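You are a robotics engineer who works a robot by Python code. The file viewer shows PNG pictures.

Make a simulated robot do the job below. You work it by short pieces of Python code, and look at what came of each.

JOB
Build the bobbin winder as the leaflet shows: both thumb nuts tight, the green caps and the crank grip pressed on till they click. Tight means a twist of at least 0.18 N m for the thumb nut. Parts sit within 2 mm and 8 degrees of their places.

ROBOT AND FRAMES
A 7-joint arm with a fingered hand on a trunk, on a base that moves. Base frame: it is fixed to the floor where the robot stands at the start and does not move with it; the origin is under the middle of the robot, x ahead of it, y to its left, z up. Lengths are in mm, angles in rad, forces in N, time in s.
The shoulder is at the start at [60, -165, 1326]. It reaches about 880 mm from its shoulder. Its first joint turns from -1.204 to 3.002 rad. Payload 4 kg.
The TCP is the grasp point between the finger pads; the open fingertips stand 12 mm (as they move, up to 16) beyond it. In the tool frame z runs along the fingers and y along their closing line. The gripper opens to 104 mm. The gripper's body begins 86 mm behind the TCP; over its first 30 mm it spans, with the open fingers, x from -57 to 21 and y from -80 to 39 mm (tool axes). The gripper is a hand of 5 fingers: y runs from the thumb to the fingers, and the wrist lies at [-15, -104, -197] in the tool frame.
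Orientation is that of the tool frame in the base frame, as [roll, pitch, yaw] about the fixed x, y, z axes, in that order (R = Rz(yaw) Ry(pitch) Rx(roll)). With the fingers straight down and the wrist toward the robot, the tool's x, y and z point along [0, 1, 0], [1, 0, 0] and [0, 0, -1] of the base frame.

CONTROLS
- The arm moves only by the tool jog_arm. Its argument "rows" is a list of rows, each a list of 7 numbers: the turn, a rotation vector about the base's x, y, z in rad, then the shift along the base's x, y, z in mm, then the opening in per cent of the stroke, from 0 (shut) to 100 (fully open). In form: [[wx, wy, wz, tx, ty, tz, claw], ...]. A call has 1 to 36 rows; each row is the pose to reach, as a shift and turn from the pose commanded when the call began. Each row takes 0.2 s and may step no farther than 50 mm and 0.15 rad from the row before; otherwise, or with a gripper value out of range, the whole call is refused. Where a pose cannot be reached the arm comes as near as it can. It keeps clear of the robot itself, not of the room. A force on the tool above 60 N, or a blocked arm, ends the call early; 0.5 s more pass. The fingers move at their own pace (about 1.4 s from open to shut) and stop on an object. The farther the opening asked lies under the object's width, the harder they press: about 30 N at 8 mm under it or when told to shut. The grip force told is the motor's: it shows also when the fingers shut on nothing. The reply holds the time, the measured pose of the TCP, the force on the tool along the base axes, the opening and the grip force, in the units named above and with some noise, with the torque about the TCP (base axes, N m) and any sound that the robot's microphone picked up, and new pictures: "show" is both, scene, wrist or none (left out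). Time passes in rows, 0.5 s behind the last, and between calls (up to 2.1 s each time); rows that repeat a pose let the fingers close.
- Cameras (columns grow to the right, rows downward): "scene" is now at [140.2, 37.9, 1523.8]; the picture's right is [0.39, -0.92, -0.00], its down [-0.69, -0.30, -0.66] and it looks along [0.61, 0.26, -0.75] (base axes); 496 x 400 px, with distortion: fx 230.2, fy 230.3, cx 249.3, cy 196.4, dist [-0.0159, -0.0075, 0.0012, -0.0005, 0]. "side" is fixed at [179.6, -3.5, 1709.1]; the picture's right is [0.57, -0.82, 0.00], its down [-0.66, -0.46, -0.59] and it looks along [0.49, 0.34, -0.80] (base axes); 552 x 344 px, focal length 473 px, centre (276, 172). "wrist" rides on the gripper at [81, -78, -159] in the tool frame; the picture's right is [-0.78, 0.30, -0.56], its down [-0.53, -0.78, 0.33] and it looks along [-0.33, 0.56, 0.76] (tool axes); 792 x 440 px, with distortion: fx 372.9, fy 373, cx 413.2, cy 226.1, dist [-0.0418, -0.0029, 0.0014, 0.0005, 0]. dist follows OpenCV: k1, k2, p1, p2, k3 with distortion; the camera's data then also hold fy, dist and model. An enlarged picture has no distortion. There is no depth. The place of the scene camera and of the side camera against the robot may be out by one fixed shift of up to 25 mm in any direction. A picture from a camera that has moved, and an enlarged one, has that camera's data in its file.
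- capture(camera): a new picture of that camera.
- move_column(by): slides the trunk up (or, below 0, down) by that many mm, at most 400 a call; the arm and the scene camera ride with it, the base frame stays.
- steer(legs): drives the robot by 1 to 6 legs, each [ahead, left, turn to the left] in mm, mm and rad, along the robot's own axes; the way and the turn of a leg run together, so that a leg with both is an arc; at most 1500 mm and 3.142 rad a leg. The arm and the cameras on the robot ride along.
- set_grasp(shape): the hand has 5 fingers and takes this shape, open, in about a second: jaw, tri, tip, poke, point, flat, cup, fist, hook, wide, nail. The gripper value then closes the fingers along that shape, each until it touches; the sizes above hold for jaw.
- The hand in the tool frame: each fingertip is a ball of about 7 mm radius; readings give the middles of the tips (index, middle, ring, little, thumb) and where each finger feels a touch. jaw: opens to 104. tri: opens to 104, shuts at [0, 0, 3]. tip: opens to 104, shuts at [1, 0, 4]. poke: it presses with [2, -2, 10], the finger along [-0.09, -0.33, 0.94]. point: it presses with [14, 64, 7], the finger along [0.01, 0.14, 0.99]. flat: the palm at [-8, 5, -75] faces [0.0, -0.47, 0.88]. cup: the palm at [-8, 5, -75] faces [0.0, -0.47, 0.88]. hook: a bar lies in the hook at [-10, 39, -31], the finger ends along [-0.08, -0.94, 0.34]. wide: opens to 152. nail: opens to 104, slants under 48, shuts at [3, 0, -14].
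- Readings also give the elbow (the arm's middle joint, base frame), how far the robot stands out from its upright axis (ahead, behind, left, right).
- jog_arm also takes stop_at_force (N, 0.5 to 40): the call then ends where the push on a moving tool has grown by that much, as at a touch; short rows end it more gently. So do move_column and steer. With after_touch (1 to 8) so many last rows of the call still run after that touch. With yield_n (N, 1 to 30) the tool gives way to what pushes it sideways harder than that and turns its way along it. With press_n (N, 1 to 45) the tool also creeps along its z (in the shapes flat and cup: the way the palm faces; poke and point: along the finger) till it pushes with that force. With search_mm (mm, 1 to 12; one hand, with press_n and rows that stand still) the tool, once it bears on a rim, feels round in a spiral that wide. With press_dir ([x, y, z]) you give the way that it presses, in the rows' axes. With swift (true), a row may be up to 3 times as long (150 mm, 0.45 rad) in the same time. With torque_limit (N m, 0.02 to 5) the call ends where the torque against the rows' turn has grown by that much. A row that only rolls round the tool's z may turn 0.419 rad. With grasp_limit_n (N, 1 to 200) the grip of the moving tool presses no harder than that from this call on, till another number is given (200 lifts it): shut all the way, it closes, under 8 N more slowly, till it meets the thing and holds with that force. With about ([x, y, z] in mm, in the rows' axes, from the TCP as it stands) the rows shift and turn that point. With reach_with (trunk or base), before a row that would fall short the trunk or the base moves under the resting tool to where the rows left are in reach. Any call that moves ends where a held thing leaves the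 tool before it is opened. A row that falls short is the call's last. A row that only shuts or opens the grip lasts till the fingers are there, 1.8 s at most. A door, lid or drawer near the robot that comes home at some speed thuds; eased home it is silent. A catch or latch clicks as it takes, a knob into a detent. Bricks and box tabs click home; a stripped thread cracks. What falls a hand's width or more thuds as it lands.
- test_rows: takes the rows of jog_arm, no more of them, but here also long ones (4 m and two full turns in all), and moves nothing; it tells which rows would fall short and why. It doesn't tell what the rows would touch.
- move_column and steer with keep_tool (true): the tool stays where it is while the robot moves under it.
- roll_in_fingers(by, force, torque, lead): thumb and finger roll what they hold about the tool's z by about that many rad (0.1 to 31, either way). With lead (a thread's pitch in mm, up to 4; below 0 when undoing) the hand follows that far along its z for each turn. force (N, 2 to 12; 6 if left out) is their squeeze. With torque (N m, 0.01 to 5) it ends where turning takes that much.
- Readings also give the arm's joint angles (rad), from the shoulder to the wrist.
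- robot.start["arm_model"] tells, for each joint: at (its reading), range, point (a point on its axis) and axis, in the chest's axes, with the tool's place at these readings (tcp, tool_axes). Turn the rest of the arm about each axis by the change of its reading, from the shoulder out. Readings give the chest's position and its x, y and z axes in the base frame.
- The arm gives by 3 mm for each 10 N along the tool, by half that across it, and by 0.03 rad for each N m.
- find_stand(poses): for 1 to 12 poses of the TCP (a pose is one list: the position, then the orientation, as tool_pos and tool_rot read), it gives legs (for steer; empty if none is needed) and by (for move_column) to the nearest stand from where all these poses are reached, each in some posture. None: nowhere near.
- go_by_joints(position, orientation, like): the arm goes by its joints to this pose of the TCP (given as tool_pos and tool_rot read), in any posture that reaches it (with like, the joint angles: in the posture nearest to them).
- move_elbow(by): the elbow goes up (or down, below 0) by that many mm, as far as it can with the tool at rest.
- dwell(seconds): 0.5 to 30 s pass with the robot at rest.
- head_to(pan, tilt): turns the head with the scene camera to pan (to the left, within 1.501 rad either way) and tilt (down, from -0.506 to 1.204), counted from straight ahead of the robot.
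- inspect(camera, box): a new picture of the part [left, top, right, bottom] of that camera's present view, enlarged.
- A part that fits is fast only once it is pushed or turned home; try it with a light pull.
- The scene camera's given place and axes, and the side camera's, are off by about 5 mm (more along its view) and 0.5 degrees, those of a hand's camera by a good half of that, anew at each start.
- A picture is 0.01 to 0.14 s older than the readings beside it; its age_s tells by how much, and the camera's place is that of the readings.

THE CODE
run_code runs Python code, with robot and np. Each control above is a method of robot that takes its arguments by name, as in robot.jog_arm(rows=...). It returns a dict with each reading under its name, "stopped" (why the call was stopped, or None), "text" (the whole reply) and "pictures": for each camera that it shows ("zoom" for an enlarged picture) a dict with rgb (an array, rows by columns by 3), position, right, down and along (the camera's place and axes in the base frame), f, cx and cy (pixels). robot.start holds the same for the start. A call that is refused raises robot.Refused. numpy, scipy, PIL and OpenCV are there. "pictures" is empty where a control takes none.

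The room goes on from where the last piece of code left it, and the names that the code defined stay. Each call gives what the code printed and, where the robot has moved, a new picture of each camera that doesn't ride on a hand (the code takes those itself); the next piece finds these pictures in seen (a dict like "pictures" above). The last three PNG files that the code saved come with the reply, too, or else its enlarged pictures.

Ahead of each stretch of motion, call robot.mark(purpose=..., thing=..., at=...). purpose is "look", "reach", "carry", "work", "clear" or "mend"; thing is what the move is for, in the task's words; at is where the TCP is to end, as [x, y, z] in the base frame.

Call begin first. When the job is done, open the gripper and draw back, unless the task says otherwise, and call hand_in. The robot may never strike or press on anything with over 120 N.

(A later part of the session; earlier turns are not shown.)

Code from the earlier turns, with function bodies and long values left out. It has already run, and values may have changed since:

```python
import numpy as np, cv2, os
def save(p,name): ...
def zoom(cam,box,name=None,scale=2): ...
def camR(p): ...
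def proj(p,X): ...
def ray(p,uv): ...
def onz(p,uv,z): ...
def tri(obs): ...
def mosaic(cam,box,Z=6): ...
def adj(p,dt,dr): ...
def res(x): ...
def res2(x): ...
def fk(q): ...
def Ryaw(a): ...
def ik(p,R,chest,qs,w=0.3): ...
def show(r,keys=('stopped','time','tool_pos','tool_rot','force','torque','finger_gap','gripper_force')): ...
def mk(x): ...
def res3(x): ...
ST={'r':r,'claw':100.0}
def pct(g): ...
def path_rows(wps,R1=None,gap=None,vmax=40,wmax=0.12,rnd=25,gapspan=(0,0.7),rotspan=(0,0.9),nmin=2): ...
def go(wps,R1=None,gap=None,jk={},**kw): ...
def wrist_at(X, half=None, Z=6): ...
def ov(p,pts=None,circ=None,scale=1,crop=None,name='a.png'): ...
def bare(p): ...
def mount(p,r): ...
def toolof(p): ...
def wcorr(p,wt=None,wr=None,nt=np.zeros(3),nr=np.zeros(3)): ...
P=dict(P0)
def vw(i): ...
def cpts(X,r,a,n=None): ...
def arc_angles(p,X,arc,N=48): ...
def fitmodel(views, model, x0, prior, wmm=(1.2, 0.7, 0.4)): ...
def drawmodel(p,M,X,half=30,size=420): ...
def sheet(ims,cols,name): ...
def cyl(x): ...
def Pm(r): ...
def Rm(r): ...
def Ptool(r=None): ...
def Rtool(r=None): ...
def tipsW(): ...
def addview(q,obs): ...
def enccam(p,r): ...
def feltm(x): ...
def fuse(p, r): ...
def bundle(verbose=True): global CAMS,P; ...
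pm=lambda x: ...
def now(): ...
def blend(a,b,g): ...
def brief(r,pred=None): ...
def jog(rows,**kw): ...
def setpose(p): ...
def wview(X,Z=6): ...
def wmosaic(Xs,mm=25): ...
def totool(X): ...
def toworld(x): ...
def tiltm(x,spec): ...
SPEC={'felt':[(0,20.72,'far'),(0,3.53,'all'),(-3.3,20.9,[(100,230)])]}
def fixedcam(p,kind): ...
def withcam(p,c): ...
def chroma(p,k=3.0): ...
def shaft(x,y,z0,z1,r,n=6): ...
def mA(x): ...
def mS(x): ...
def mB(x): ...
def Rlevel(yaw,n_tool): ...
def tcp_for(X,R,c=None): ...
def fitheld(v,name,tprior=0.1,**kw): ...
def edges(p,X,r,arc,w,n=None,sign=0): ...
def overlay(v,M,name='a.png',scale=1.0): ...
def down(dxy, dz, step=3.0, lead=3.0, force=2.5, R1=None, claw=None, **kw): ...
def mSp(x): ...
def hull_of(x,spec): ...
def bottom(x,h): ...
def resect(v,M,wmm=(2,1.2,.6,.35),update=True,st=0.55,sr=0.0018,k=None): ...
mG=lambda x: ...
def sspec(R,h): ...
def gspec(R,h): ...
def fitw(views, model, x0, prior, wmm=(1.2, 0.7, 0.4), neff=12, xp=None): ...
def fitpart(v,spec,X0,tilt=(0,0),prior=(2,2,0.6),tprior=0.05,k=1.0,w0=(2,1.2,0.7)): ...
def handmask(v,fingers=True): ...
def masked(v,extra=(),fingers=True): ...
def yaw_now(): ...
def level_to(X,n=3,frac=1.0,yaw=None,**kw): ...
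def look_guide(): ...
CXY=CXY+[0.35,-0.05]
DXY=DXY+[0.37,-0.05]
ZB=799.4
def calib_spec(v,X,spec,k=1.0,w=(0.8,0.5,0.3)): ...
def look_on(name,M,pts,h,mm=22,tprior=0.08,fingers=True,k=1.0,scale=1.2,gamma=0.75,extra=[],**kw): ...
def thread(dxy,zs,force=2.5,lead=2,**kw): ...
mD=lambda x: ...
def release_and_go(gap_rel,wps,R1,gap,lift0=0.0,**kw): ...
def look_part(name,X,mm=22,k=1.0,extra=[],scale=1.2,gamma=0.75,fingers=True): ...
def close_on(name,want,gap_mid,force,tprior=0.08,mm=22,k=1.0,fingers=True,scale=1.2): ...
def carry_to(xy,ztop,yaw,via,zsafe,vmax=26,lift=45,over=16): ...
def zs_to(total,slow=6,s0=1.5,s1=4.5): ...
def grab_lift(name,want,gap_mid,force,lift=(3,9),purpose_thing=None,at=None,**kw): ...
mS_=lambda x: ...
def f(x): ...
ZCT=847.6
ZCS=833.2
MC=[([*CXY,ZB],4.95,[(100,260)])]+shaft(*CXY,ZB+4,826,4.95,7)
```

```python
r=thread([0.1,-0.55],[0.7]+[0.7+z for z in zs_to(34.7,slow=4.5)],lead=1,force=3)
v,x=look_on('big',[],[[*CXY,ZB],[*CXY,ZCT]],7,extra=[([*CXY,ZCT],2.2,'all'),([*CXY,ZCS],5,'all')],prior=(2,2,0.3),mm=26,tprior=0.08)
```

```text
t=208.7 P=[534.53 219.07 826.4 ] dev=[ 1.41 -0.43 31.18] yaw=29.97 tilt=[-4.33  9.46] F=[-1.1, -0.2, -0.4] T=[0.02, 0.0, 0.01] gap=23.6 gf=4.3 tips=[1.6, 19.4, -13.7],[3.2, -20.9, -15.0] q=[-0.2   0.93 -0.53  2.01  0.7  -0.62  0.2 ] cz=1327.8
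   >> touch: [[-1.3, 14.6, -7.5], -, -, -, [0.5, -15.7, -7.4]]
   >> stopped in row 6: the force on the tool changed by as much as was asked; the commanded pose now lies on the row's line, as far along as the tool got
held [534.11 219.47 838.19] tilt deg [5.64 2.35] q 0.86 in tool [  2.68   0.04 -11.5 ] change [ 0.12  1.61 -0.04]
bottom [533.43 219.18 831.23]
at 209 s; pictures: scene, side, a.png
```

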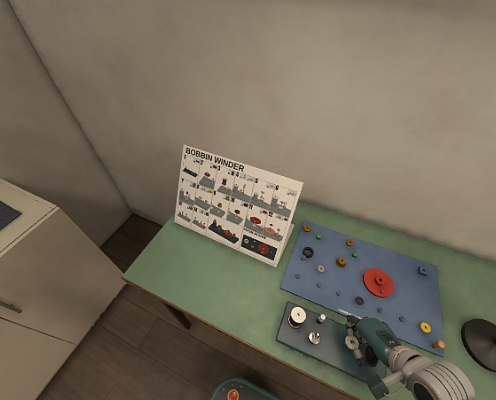

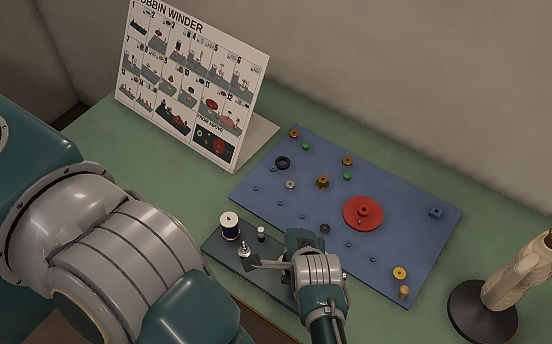

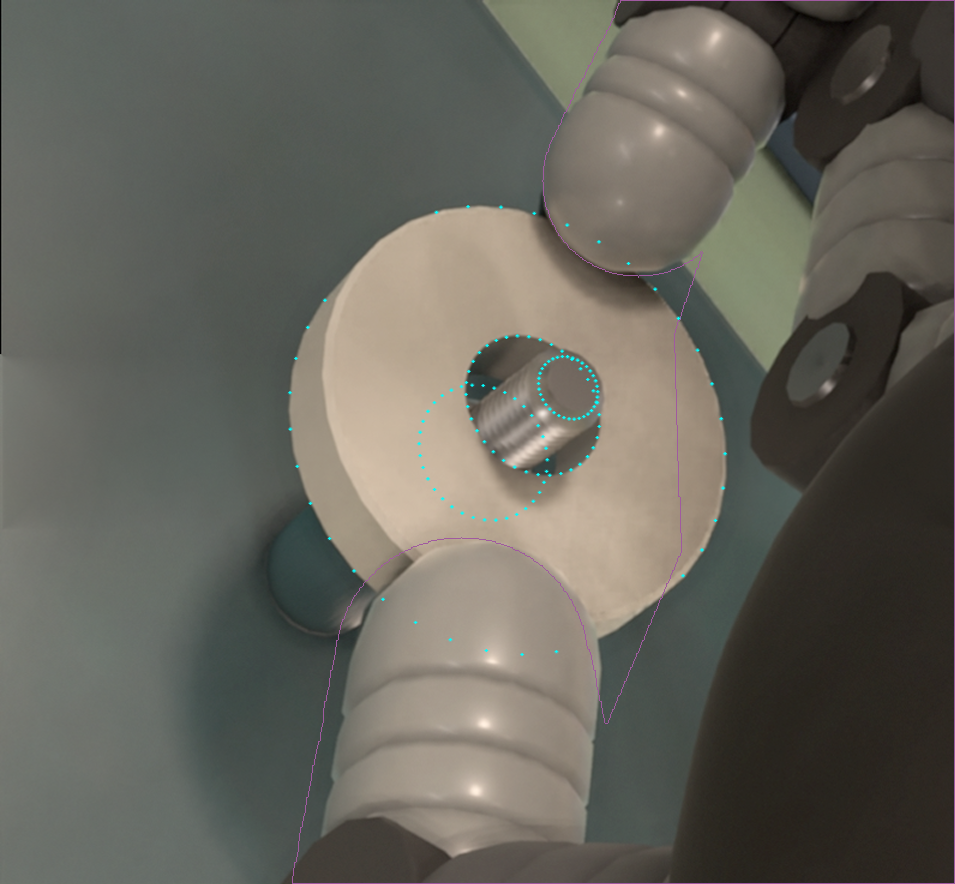

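```python
MC2=[([*CXY,ZB],4.95,[(100,230)]),([*CXY,ZCT],2.2,'all')]
v=resect(masked(v),MC2)
v=masked(v); x=fitheld(v,'big',tprior=0.1,prior=(3,3,3)); print('bottom',bottom(x,7))
overlay(v,MC2+tiltm(x,SPEC['big']+[(-7,5.3,'far')])+[([*CXY,ZCS],5,'all')],scale=1.3);
```

```text
resect: tool shift [-0.39  0.24 -0.06] rot mrad [-0.1   0.55 -0.01] N 59 inliers 0.66
held [533.58 219.7  838.4 ] tilt deg [5.87 2.53] q 0.84 in tool [  2.8   -0.08 -11.76] change [ 0.12 -0.13 -0.25]
bottom [532.87 219.4  831.44]
at 209 s; pictures: a.png
```

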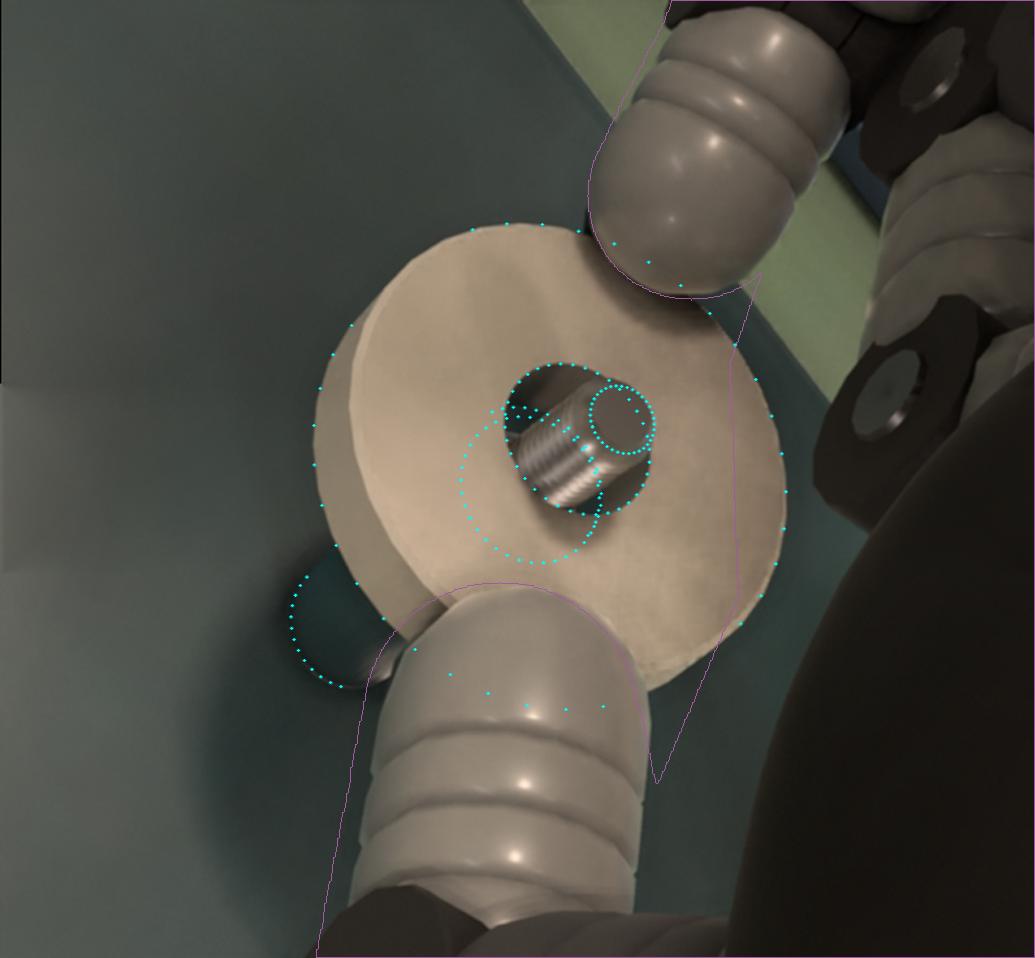

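```python
r=level_to([*CXY,ZCS+7+0.8],n=2,frac=0.9)
v,x=look_on('big',MC2,[[*CXY,ZB]],7,extra=[([*CXY,ZCS],5,'far')],prior=(2,2,0.5),mm=26,tprior=0.08)
```

```text
t=209.3 P=[532.75 219.15 829.71] dev=[-0.73  0.25  1.35] yaw=30.01 tilt=[ 1.   11.61] F=[-0.2, -0.5, -0.9] T=[0.01, -0.05, -0.01] gap=23.7 gf=3.8 tips=[1.6, 19.4, -13.7],[3.2, -20.9, -15.0] q=[-0.29  0.94 -0.49  2.02  0.64 -0.48  0.19] cz=1327.8
   >> touch: [[-1.1, 15.0, -7.1], -, -, -, [-0.5, -15.2, -8.0]]
resect: tool shift [-0.36 -0.49 -0.23] rot mrad [-0.16  0.09  0.01] N 18 inliers 1.0
held [530.48 218.59 841.35] tilt deg [0.24 1.22] q 0.92 in tool [  2.88  -0.28 -11.67] change [ 0.08 -0.19  0.08]
bottom [530.45 218.44 834.35]
at 209 s; pictures: scene, side, a.png
```

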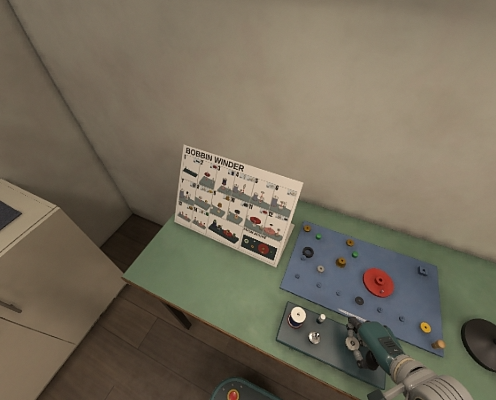

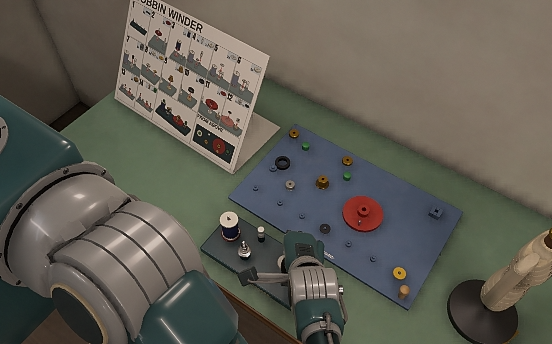

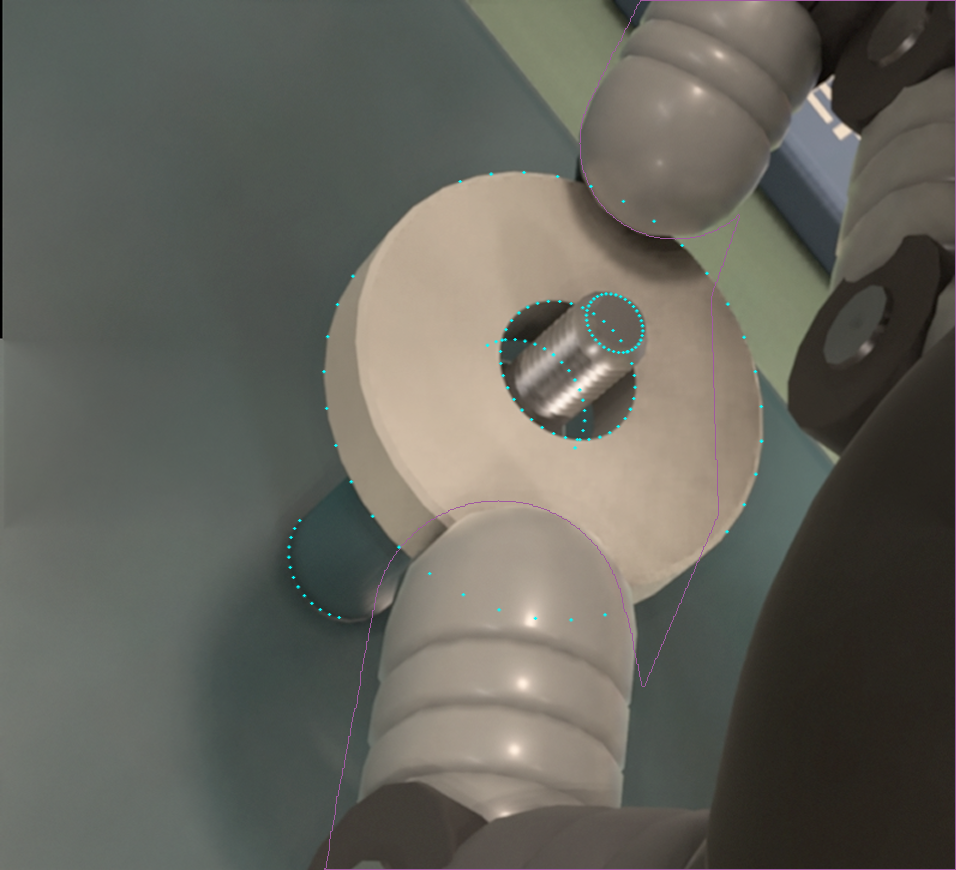

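```python
ZCS=831.4
r=jog([[0,0,0,0.95,0.5,-1.0,0],[0,0,0,0.95,0.5,-2.0,0]])
v,x=look_on('big',MC2,[[*CXY,ZB]],7,extra=[([*CXY,ZCS],4.6,'far')],prior=(2,2,0.3),mm=26,tprior=0.08)
```

```text
t=209.9 P=[533.98 218.98 827.8 ] dev=[ 1.27 -0.37  0.65] yaw=30.02 tilt=[ 1.08 11.5 ] F=[-0.6, -0.4, -0.6] T=[0.0, 0.0, 0.01] gap=23.9 gf=4.0 tips=[1.6, 19.4, -13.7],[1.2, -20.9, -15.3] q=[-0.28  0.94 -0.5   2.02  0.64 -0.48  0.19] cz=1327.8
   >> touch: [[-1.6, 14.6, -6.4], -, -, -, [-1.5, -14.5, -7.1]]
resect: tool shift [ 0.06 -0.17  0.01] rot mrad [-0.05 -0.03  0.  ] N 18 inliers 1.0
held [531.92 217.99 839.58] tilt deg [-1.11  1.39] q 0.92 in tool [  2.31  -0.84 -11.73] change [-0.56 -0.56 -0.06]
bottom [532.05 217.82 832.58]
at 210 s; pictures: scene, side, a.png
```

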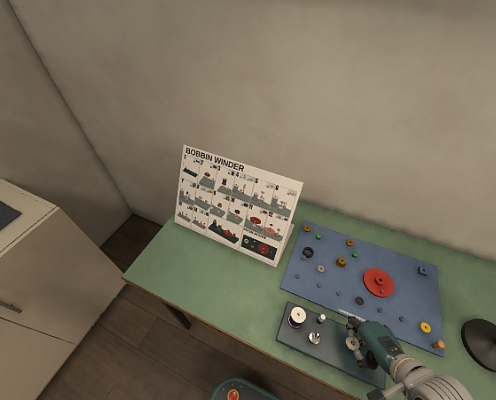

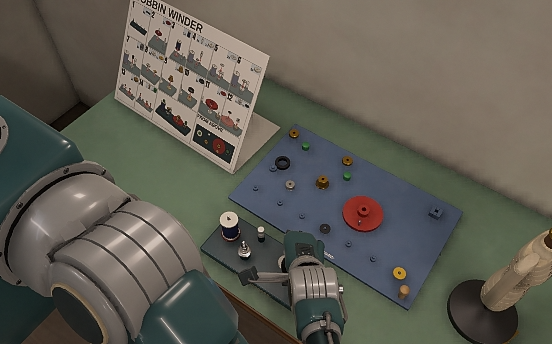

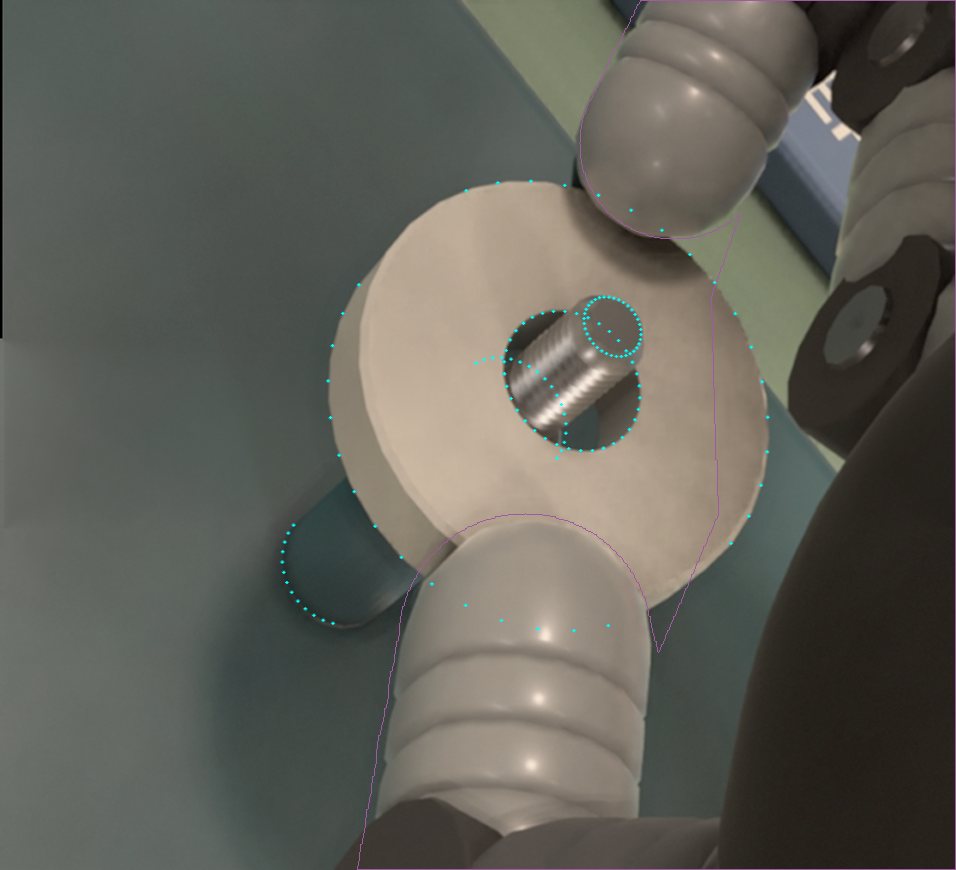

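```python
r=jog([[0,0,0,-0.55,1.05,-0.3,0]])
v,x=look_on('big',MC2,[[*CXY,ZB]],7,extra=[([*CXY,ZCS],4.6,'far')],prior=(2,2,0.3),mm=26,tprior=0.08)
```

```text
t=210.5 P=[533.49 220.09 827.81] dev=[0.01 0.46 0.59] yaw=30.00 tilt=[ 1.1  11.49] F=[0.1, -0.8, 0.5] T=[-0.04, 0.0, 0.02] gap=23.9 gf=4.3 tips=[1.6, 19.4, -13.7],[1.2, -20.9, -15.3] q=[-0.28  0.93 -0.5   2.02  0.64 -0.48  0.19] cz=1327.8
   >> touch: [[-2.2, 13.9, -7.3], -, -, -, [-1.2, -14.6, -8.1]]
resect: tool shift [-0.73 -0.21 -0.43] rot mrad [-0.07  0.19 -0.  ] N 17 inliers 0.94
held [530.69 219.05 839.09] tilt deg [-0.81  1.16] q 0.93 in tool [  2.27  -0.81 -11.68] change [-0.05  0.02  0.05]
bottom [530.78 218.9  832.09]
at 211 s; pictures: scene, side, a.png
```

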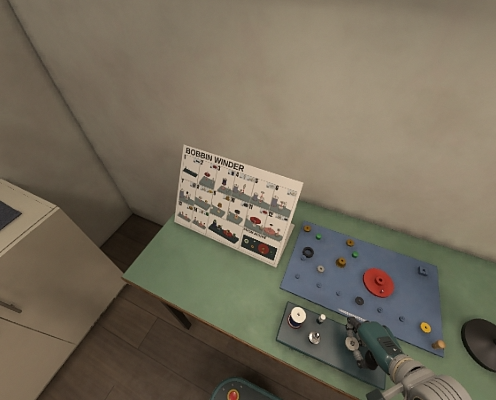

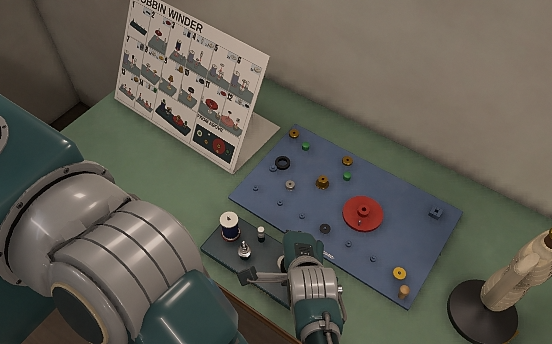

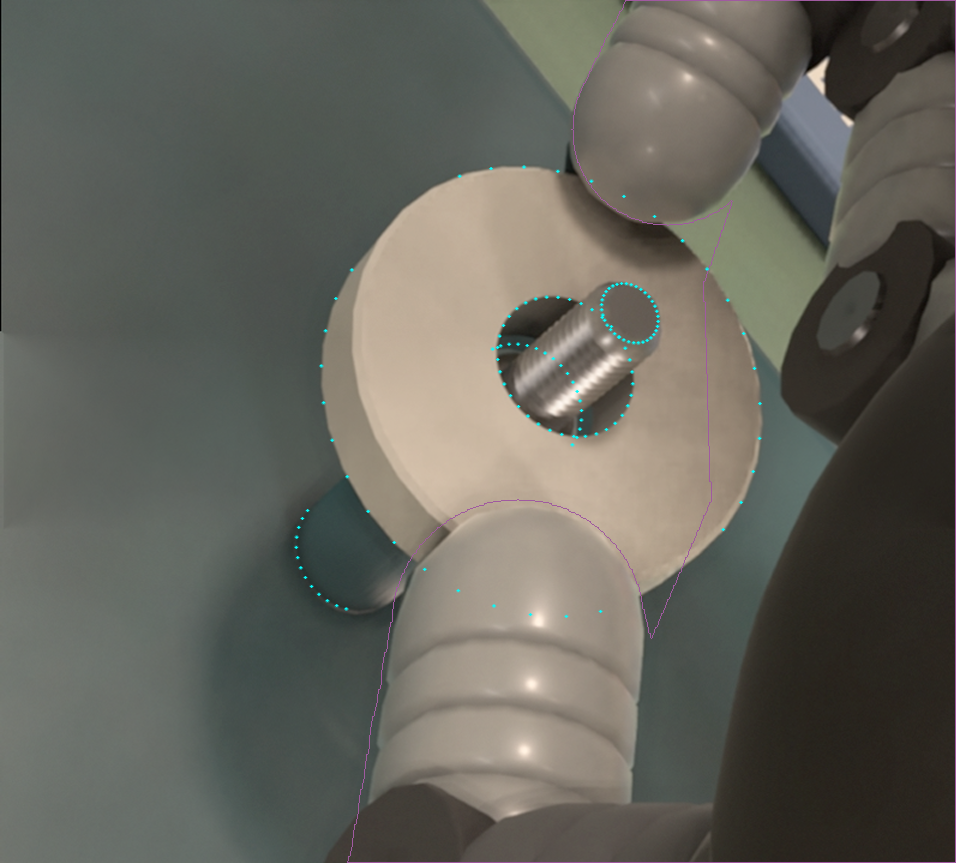

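```python
robot.mark(purpose='carry',thing='large white washer onto axle C',at=[533.3,220,795.5])
r=thread([0.55,0.05],[0.2]+[0.2+z for z in zs_to(31.8,slow=4.5)],lead=1,force=3)
v,x=look_on('big',[],[[*CXY,830]],7,mm=24)
```

```text
t=213.1 P=[533.89 220.1  796.09] dev=[1.16 0.34 1.43] yaw=30.01 tilt=[ 1.16 11.47] F=[-0.8, -1.1, 1.9] T=[0.0, -0.02, 0.02] gap=23.7 gf=4.1 tips=[2.5, 18.3, -13.9],[1.7, -21.8, -14.5] q=[-0.25  0.89 -0.56  1.92  0.65 -0.42  0.14] cz=1327.8
   >> touch: [[-2.0, 13.7, -7.8], -, -, -, [-0.7, -16.2, -7.9]]
held [530.42 218.76 807.79] tilt deg [-4.85 -2.79] q 0.87 in tool [  2.54  -2.25 -11.8 ] change [ 0.27 -1.44 -0.12]
bottom [531.01 219.1  800.83]
at 213 s; pictures: scene, side, a.png
```

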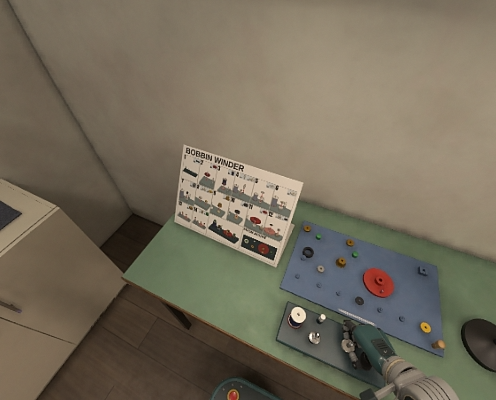

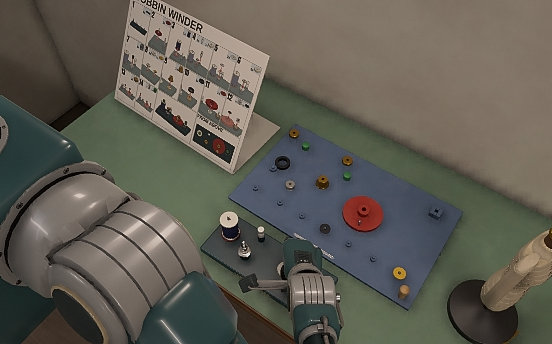

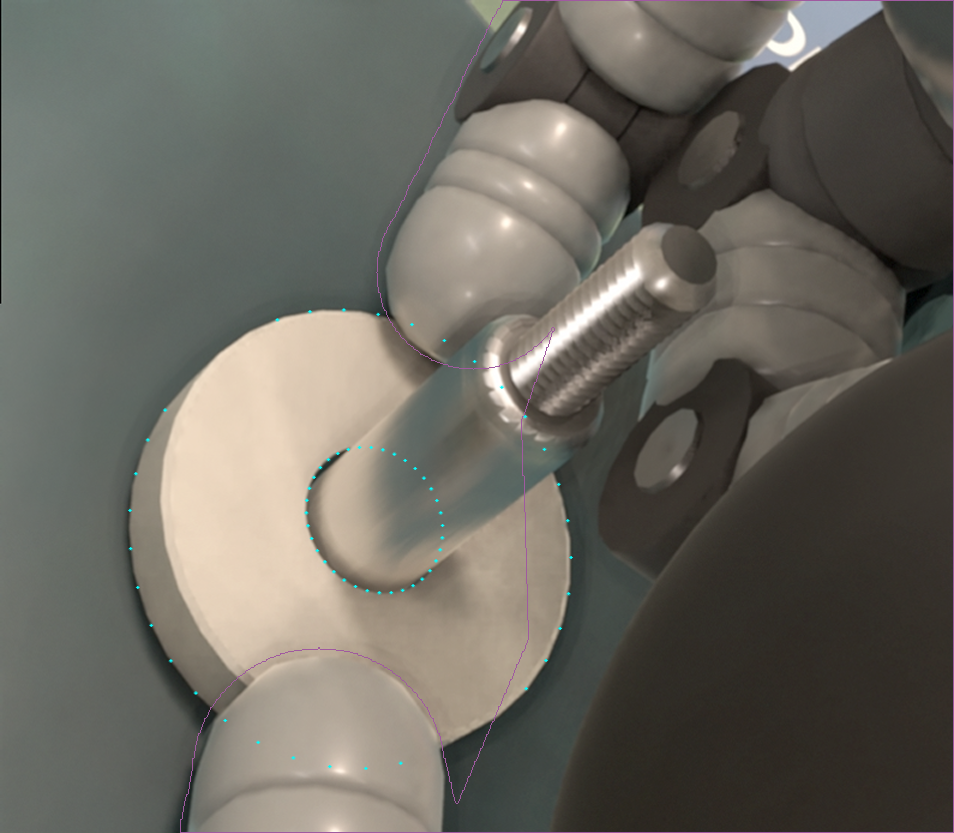

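```python
print(ST['r']['fingertips']); print(ST['r']['text'])
print({k:np.round(v,1) for k,v in P.items()})
ps=fixedcam(seen['side'],'side')
u=proj(ps,[P['yellow']])[0]; print(u)
z=zoom('side',[u[0]-46,u[1]-24,u[0]+46,u[1]+34],'a.png',2)
pc=seen['scene']; u=proj(pc,[P['yellow']])[0]; print(u)
z2=zoom('scene',[u[0]-41,u[1]-28,u[0]+41,u[1]+38],'b.png',2)
```

```text
[[2.5, 18.3, -13.9], [-8.0, -4.1, -54.5], [-25.6, -6.6, -61.9], [-37.4, -6.9, -68.3], [1.7, -21.8, -14.5]]
time: 213.1
tool_pos: [534.3, 220.4, 797.1]
tool_rot: [3.02, -0.161, 2.114]
force: [-0.8, -1.1, 1.9]
torque: [0.0, -0.02, 0.02]
finger_gap: 23.7
gripper_force: 4.1
shape: nail
fingertips: [[2.5, 18.3, -13.9], [-8.0, -4.1, -54.5], [-25.6, -6.6, -61.9], [-37.4, -6.9, -68.3], [1.7, -21.8, -14.5]]
touch: [[-2.0, 13.7, -7.8], -, -, -, [-0.7, -16.2, -7.9]]
joint angles: [-0.246, 0.894, -0.557, 1.915, 0.648, -0.419, 0.141]
elbow: [212.9, -53.2, 1108.4]
joints allow a turn about the tool's z of: [1.222, -0.175]
trunk travel left (down, up): [-822.0, 88.0]
robot x, y, heading: [191.2, 372.1, 0.0]
stands out: [400.0, 240.0, 240.0, 508.0]
chest position: [187.8, 367.0, 1327.8]
chest axes: [[1.0, 0.0038, -0.0005], [-0.0038, 1.0, 0.003], [0.0006, -0.003, 1.0]]
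head pan, tilt: [0.405, 0.85]
{'A': array([536.2, 363.9, 870.4]), 'B': array([511.6, 307.1, 859. ]), 'C': array([531.5, 219. , 847.5]), 'D': array([531.4, 155. , 845.7]), 'sock': array([562.5, 301. , 815.3]), 'felt': array([666.2, 392.5, 801.5]), 'w1': array([665.2, 322.5, 801.4]), 'd1': array([664.5, 262.5, 801.8]), 'black': array([663.6, 202.6, 799.9]), 'd2': array([662.4, 142.5, 801.8]), 'w2': array([661.7,  82.5, 801.4]), 'yellow': array([660.8,  22.5, 800.4]), 'big': array([774.4,  31.4, 797.4]), 'wheel': array([745.9, 153.3, 814.3]), 'crank': array([713.3, 146.3, 816.2]), 'spool': array([858. , 163.1, 846.6]), 'hub': array([767.1, 271.8, 810.6]), 'nut1': array([852.5, 408. , 804. ]), 'nut2': array([853.9, 254.6, 804. ]), 'cap1': array([836.1, 362.4, 804.1]), 'cap2': array([814.9, 233.1, 804.1]), 'bobbin': array([716.9, 329.6, 802.4]), 'tyre': array([762. , 381.3, 800.3]), 'spring': array([832.4, 111.7, 804.5]), 'guide': array([841.2,  20.3, 834.1]), 'grip': array([621.7,  -0.5, 826.7]), 'cNL': array([612.2, 432.5, 788. ]), 'cFL': array([892.4, 428.6, 788.4]), 'cFR': array([885.4, -30.5, 788.5]), 'cNR': array([606.5, -26.4, 788.3]), 'ped': array([736.7, 391.2, 801.3]), 'l1': array([670. , 464.6, 786.8]), 'l2': array([704.9, 477.8, 846.7]), 'l3': array([680.9, 479. , 805.4]), 'l4': array([673.3, 473.5, 794.1]), 'l5': array([716.9, 471.4, 868.1]), 'l6': array([694.5, 494. , 828.1]), 'feltF': array([605.8, 309.4, 795.7])}
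[399.6  272.93]
[418.83 323.08]
at 213 s; pictures: a.png, b.png
```

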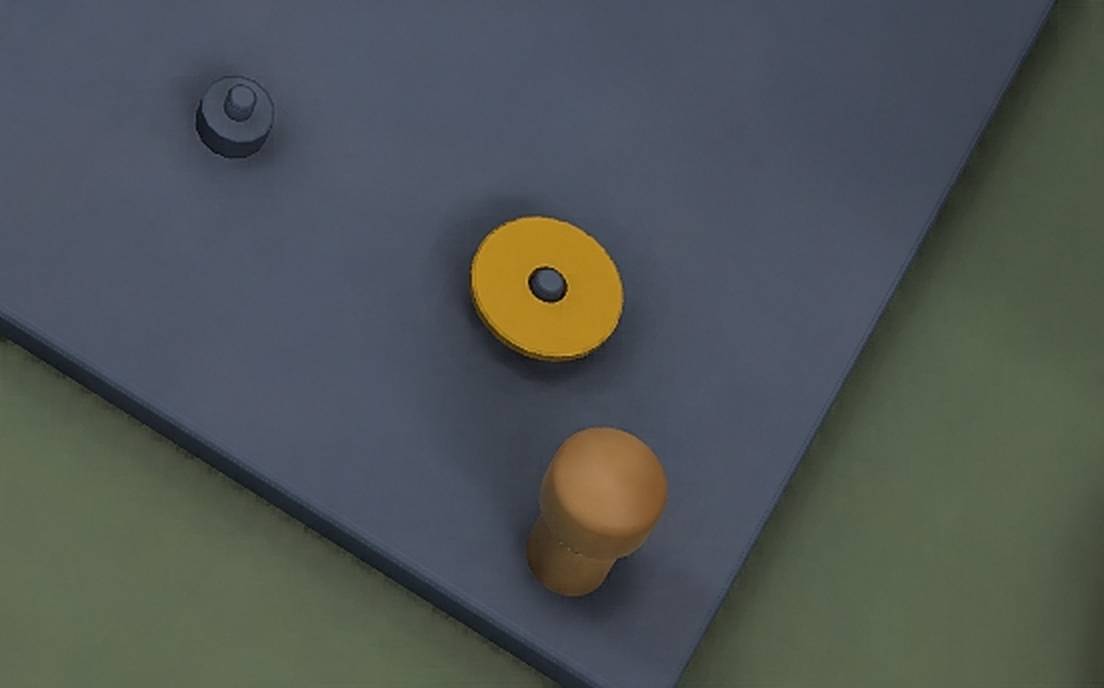

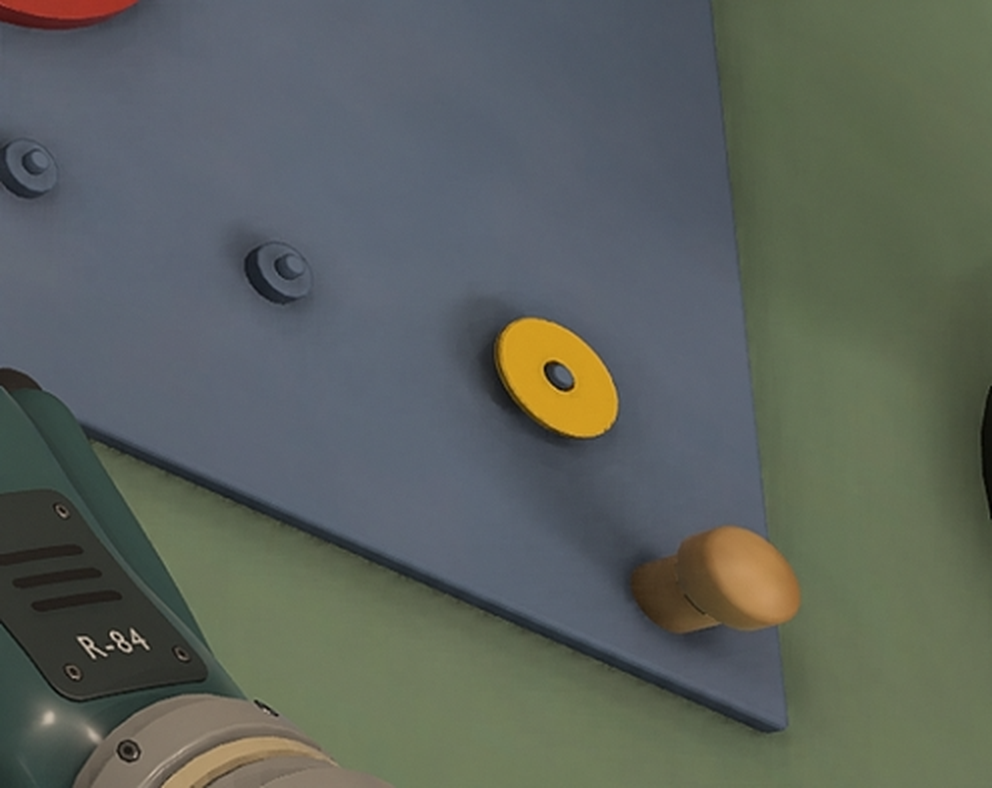

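```python
SPEC['yellow']=[(0,3.3,'all'),(-0.3,12.95,[(-85,85)]),(-2.7,12.95,[(105,255)])]
robot.mark(purpose='clear',thing='large white washer',at=[533.9,220.1,866])
r=jog([[0,0,0,0,0,0,pct(39)],[0,0,0,0,0,0.5,pct(39)]])
p=Ptool(); R1=Ryaw(-22); T=P['yellow']-R1@np.array([1.5,-2,-11.5])
rows=path_rows([p+[0,0,72],[600,120,880],T+[0,0,55],T+[0,0,1.0]],R1,gap=36,vmax=34,rnd=22,gapspan=(0.3,0.7),rotspan=(0.2,0.8))
print(len(rows)); 
for q in rows: print(np.round(q,2))
print(robot.test_rows(rows=rows)['text'])
```

```text
t=214.6 P=[533.88 220.01 796.03] dev=[-0.02 -0.17 -1.12] yaw=30.01 tilt=[ 1.13 11.46] F=[0.0, -0.1, 0.3] T=[0.03, 0.03, 0.0] gap=40.5 gf=0.0 tips=[1.9, 27.0, -13.8],[1.1, -27.7, -15.3] q=[-0.25  0.89 -0.56  1.92  0.65 -0.42  0.14] cz=1327.8
19
[-0.   0.  -0.   0.   0.   6.5 37.5]
[-0.    0.   -0.    0.    0.   16.59 37.5 ]
[-0.    0.   -0.    0.    0.   30.12 37.5 ]
[-0.    0.   -0.    0.    0.   46.85 37.5 ]
[-0.    0.   -0.    2.38 -3.6  65.59 37.5 ]
[ -0.01   0.01  -0.07  13.12 -19.84  74.37  37.5 ]
[ -0.03   0.02  -0.18  26.32 -39.81  76.76  37.38]
[ -0.06   0.03  -0.29  40.32 -60.99  79.3   36.86]
[ -0.08   0.05  -0.4   54.81 -82.92  81.9   36.33]
[  -0.1     0.06   -0.51   69.3  -105.26   80.97   35.79]
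[  -0.12    0.08   -0.63   82.86 -126.86   74.24   35.25]
[  -0.14    0.09   -0.74   95.77 -147.56   66.74   34.73]
[  -0.16    0.1    -0.84  107.93 -167.07   59.67   34.62]
[  -0.18    0.11   -0.91  119.07 -184.92   53.01   34.62]
[  -0.18    0.11   -0.91  126.64 -197.07   40.27   34.62]
[  -0.18    0.11   -0.91  128.24 -199.64   23.99   34.62]
[  -0.18    0.11   -0.91  128.24 -199.64   10.46   34.62]
[  -0.18    0.11   -0.91  128.24 -199.64    0.37   34.62]
[  -0.18    0.11   -0.91  128.24 -199.64   -6.13   34.62]
every row is in reach
fingertips at the last pose, as now bent (base frame): [[688.0, 12.0, 803.0], [655.0, 15.0, 838.0], [645.0, 0.0, 847.0], [641.0, -10.0, 852.0], [637.0, 32.0, 805.0]]
at 215 s; pictures: scene, side
```

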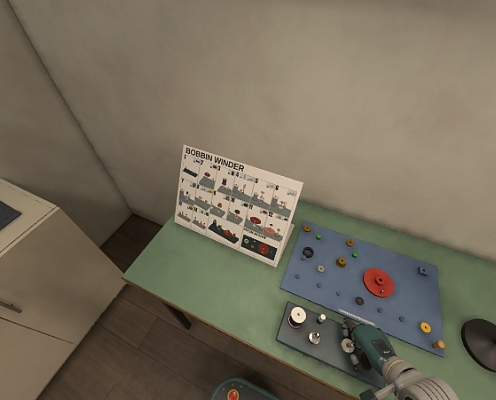

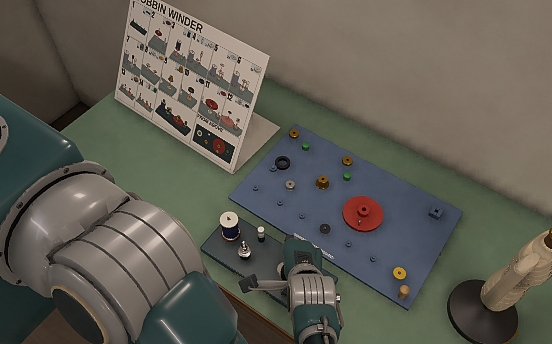

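```python
v=masked(wmosaic([[*CXY,806.4]],24)); x,q=fitpart(v,SPEC['big'],[*CXY,806.4],tprior=0.05); print('big',x[:3],np.degrees(x[3:]),q); overlay(v,tiltm(x,SPEC['big']),'b.png',0.8)
robot.mark(purpose='reach',thing='yellow washer',at=list(map(float,T+[0,0,1])))
r=jog(rows)
v,x=look_part('yellow',P['yellow'],mm=22,k=2.0)
```

```text
big [531.83 219.43 806.45] [-0.03 -1.21] 0.8666666666666667
t=218.9 P=[661.93  20.84 789.7 ] dev=[-0.39  0.95 -0.4 ] yaw=-22.02 tilt=[0.02 0.09] F=[-0.1, -0.3, -0.2] T=[-0.02, 0.02, -0.01] gap=37.3 gf=0.2 tips=[1.4, 26.2, -13.7],[1.2, -25.6, -14.8] q=[-0.08  0.64 -0.18  1.61  0.19 -0.9   0.73] cz=1327.9
part [660.91  22.62 800.6 ] 0.85 in tool [  1.28  -1.62 -10.9 ] tips mid [  1.3    0.3  -14.25]
at 219 s; pictures: scene, side, b.png, a.png
```

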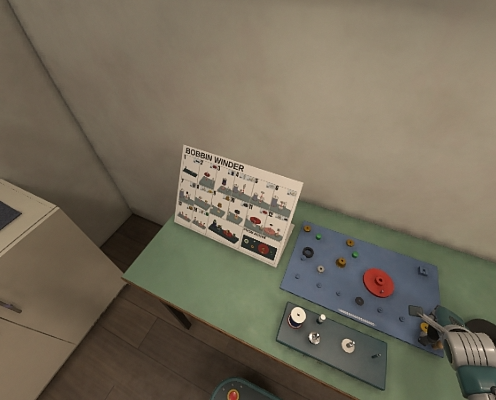

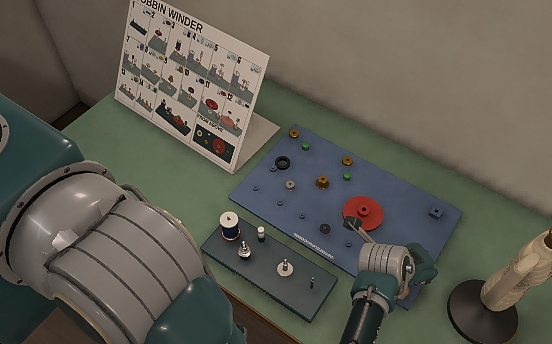

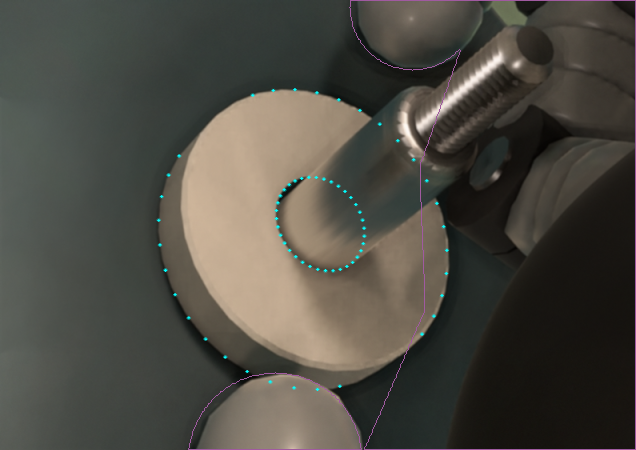

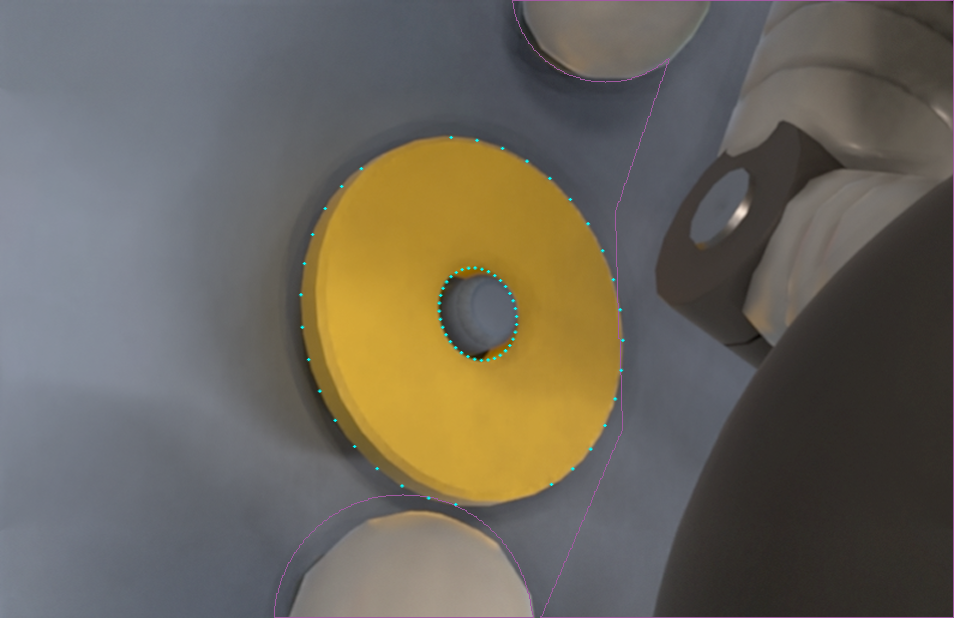

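```python
SPEC['yellow']=calib_spec(v,x[:3],SPEC['yellow'],k=2.0)
out=grab_lift('yellow',[0.7,-1.7,-11.3],30,4,purpose_thing='yellow washer onto spindle D',at=[532,153,792],k=2.0)
```

```text
0 3.3 -> 3.27 0.65
    -0.3 12.95 -> 12.96 0.95
    -2.7 12.95 -> 12.97 1.0
t=221.0 P=[662.01  21.29 789.37] dev=[-0.44 -0.13  0.14] yaw=-21.94 tilt=[-0.    0.17] F=[-0.3, 0.3, 0.6] T=[0.04, 0.0, 0.01] gap=18.2 gf=4.1 tips=[3.3, 15.5, -13.3],[3.0, -18.9, -13.7] q=[-0.08  0.64 -0.18  1.62  0.2  -0.9   0.73] cz=1327.9
   >> touch: [[-0.5, 11.2, -7.7], -, -, -, [-1.1, -13.1, -6.4]]
held [661.05  23.78 800.42] tilt deg [-0.38 -0.76] q 0.77 in tool [  1.99  -1.84 -11.04] change [ 1.13 -0.31  0.19]
t=221.7 P=[661.94  21.62 798.06] dev=[-0.14  0.67 -0.63] yaw=-21.88 tilt=[-0.04  0.22] F=[-0.5, -0.4, -0.1] T=[0.01, 0.01, 0.0] gap=18.1 gf=4.7 tips=[3.3, 15.5, -13.3],[3.0, -18.9, -13.7] q=[-0.08  0.65 -0.17  1.64  0.21 -0.92  0.73] cz=1327.9
   >> touch: [[-1.2, 11.4, -8.1], -, -, -, [-1.1, -12.9, -6.8]]
held [660.97  24.2  809.05] tilt deg [-0.08  0.35] q 0.8 in tool [  2.07  -1.88 -10.98] change [ 0.08 -0.04  0.06]
bottom [660.98  24.17 805.05]
at 222 s; pictures: scene, side, a.png
```

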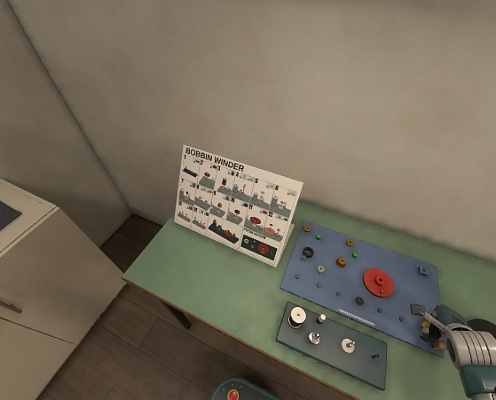

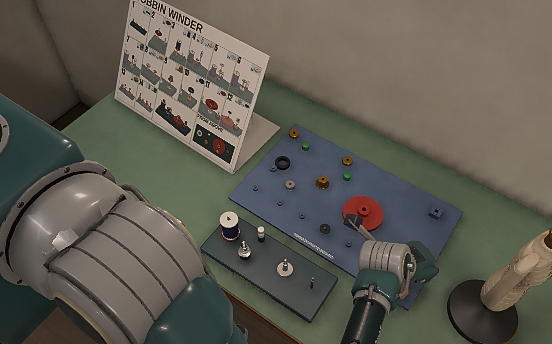

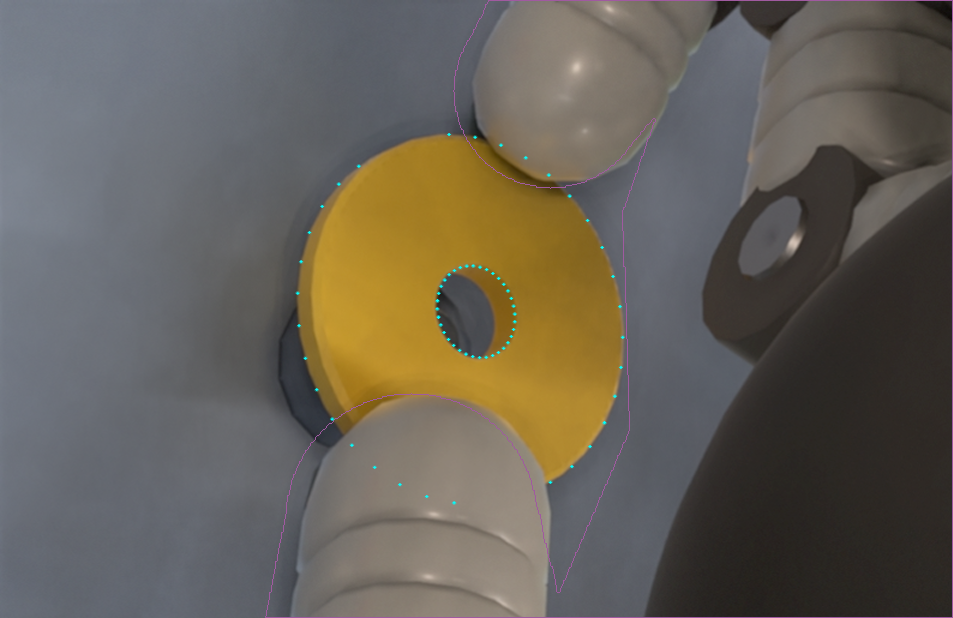

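```python
MD=[([*DXY,799.4],2.95,[(100,260)])]+shaft(*DXY,803,832,2.95,8)
r=carry_to(DXY,854.0,-22,[600,85],872,vmax=26,lift=50,over=14)
v,x=look_on('yellow',MD,[[*DXY,799.4],[*DXY,830]],3,mm=20,k=2.0)
```

```text
t=224.9 P=[532.28 152.12 842.92] dev=[-0.26 -0.65 -0.15] yaw=-21.89 tilt=[-0.11  0.66] F=[0.2, 0.1, -0.8] T=[0.04, 0.0, 0.0] gap=18.1 gf=3.9 tips=[3.3, 15.5, -13.3],[3.0, -18.9, -13.7] q=[-0.44  0.54 -0.24  2.18 -0.14 -1.19  0.96] cz=1326.8
   >> touch: [[-0.3, 11.0, -7.9], -, -, -, [-0.5, -12.7, -7.3]]
resect: tool shift [-0.51 -0.92  0.39] rot mrad [-0.38  0.2   0.02] N 36 inliers 1.0
held [530.89 153.7  854.08] tilt deg [-0.17  1.03] q 0.71 in tool [  2.1   -1.82 -10.75] change [0.03 0.06 0.24]
bottom [530.9  153.65 851.09]
at 225 s; pictures: scene, side, a.png
```

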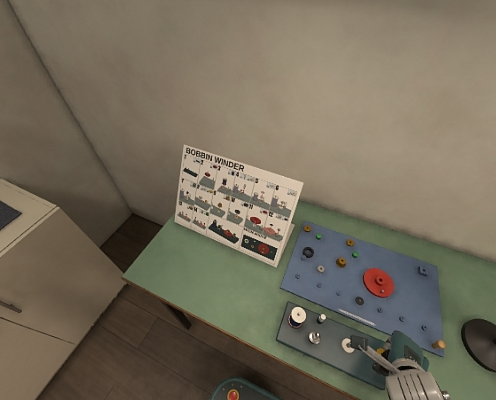

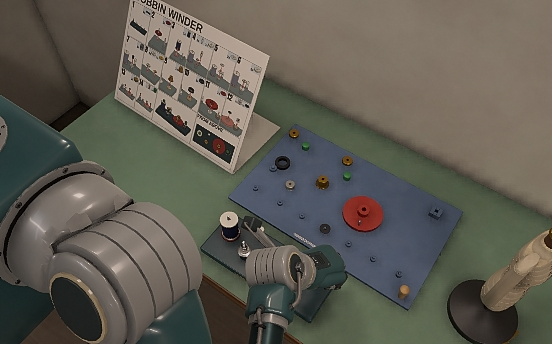

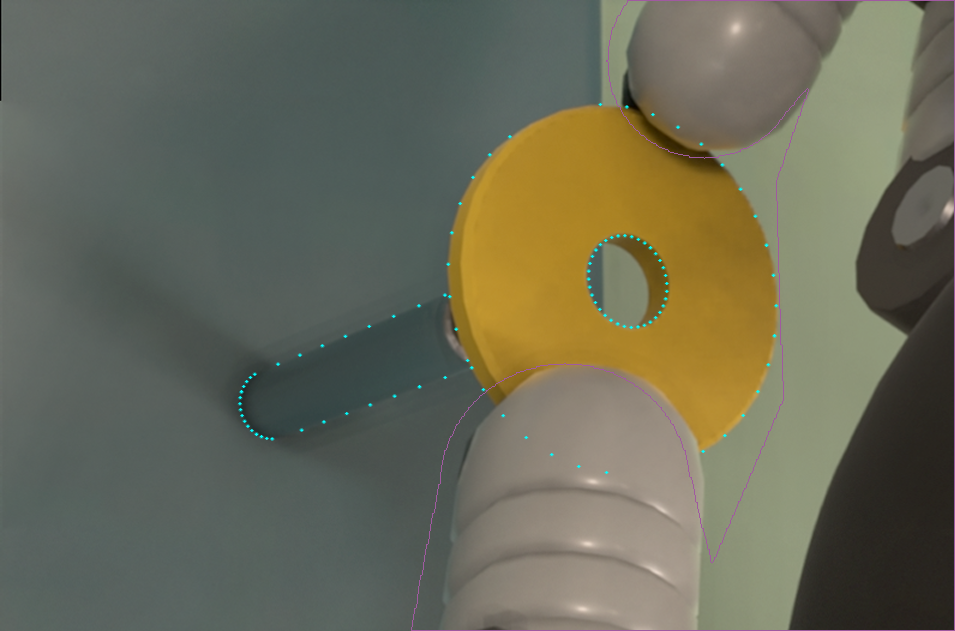

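```python
r=thread(DXY-bottom(x,3)[:2],[1.5,3.5,5.5,8,11,13.5],lead=2,force=2.5)
v,x=look_on('yellow',MD[:6],[[*DXY,799.4],[*DXY,846]],3,mm=20,k=2.0)
```

```text
t=226.6 P=[532.61 153.28 829.91] dev=[0.52 1.56 0.2 ] yaw=-21.85 tilt=[-0.08  0.69] F=[-1.9, 1.5, 1.0] T=[0.01, 0.0, -0.02] gap=18.4 gf=3.9 tips=[1.8, 16.6, -13.4],[3.2, -18.4, -14.5] q=[-0.43  0.52 -0.25  2.15 -0.17 -1.16  0.96] cz=1326.8
   >> touch: [[-1.1, 12.2, -7.5], -, -, -, [-0.9, -12.3, -8.2]]
resect: tool shift [-0.33 -0.43  0.2 ] rot mrad [-0.13  0.12  0.01] N 28 inliers 1.0
held [532.7  154.53 840.55] tilt deg [4.48 0.27] q 0.81 in tool [  1.83  -0.29 -10.42] change [-0.27  1.53  0.32]
bottom [532.47 154.52 837.56]
at 227 s; pictures: scene, side, a.png
```

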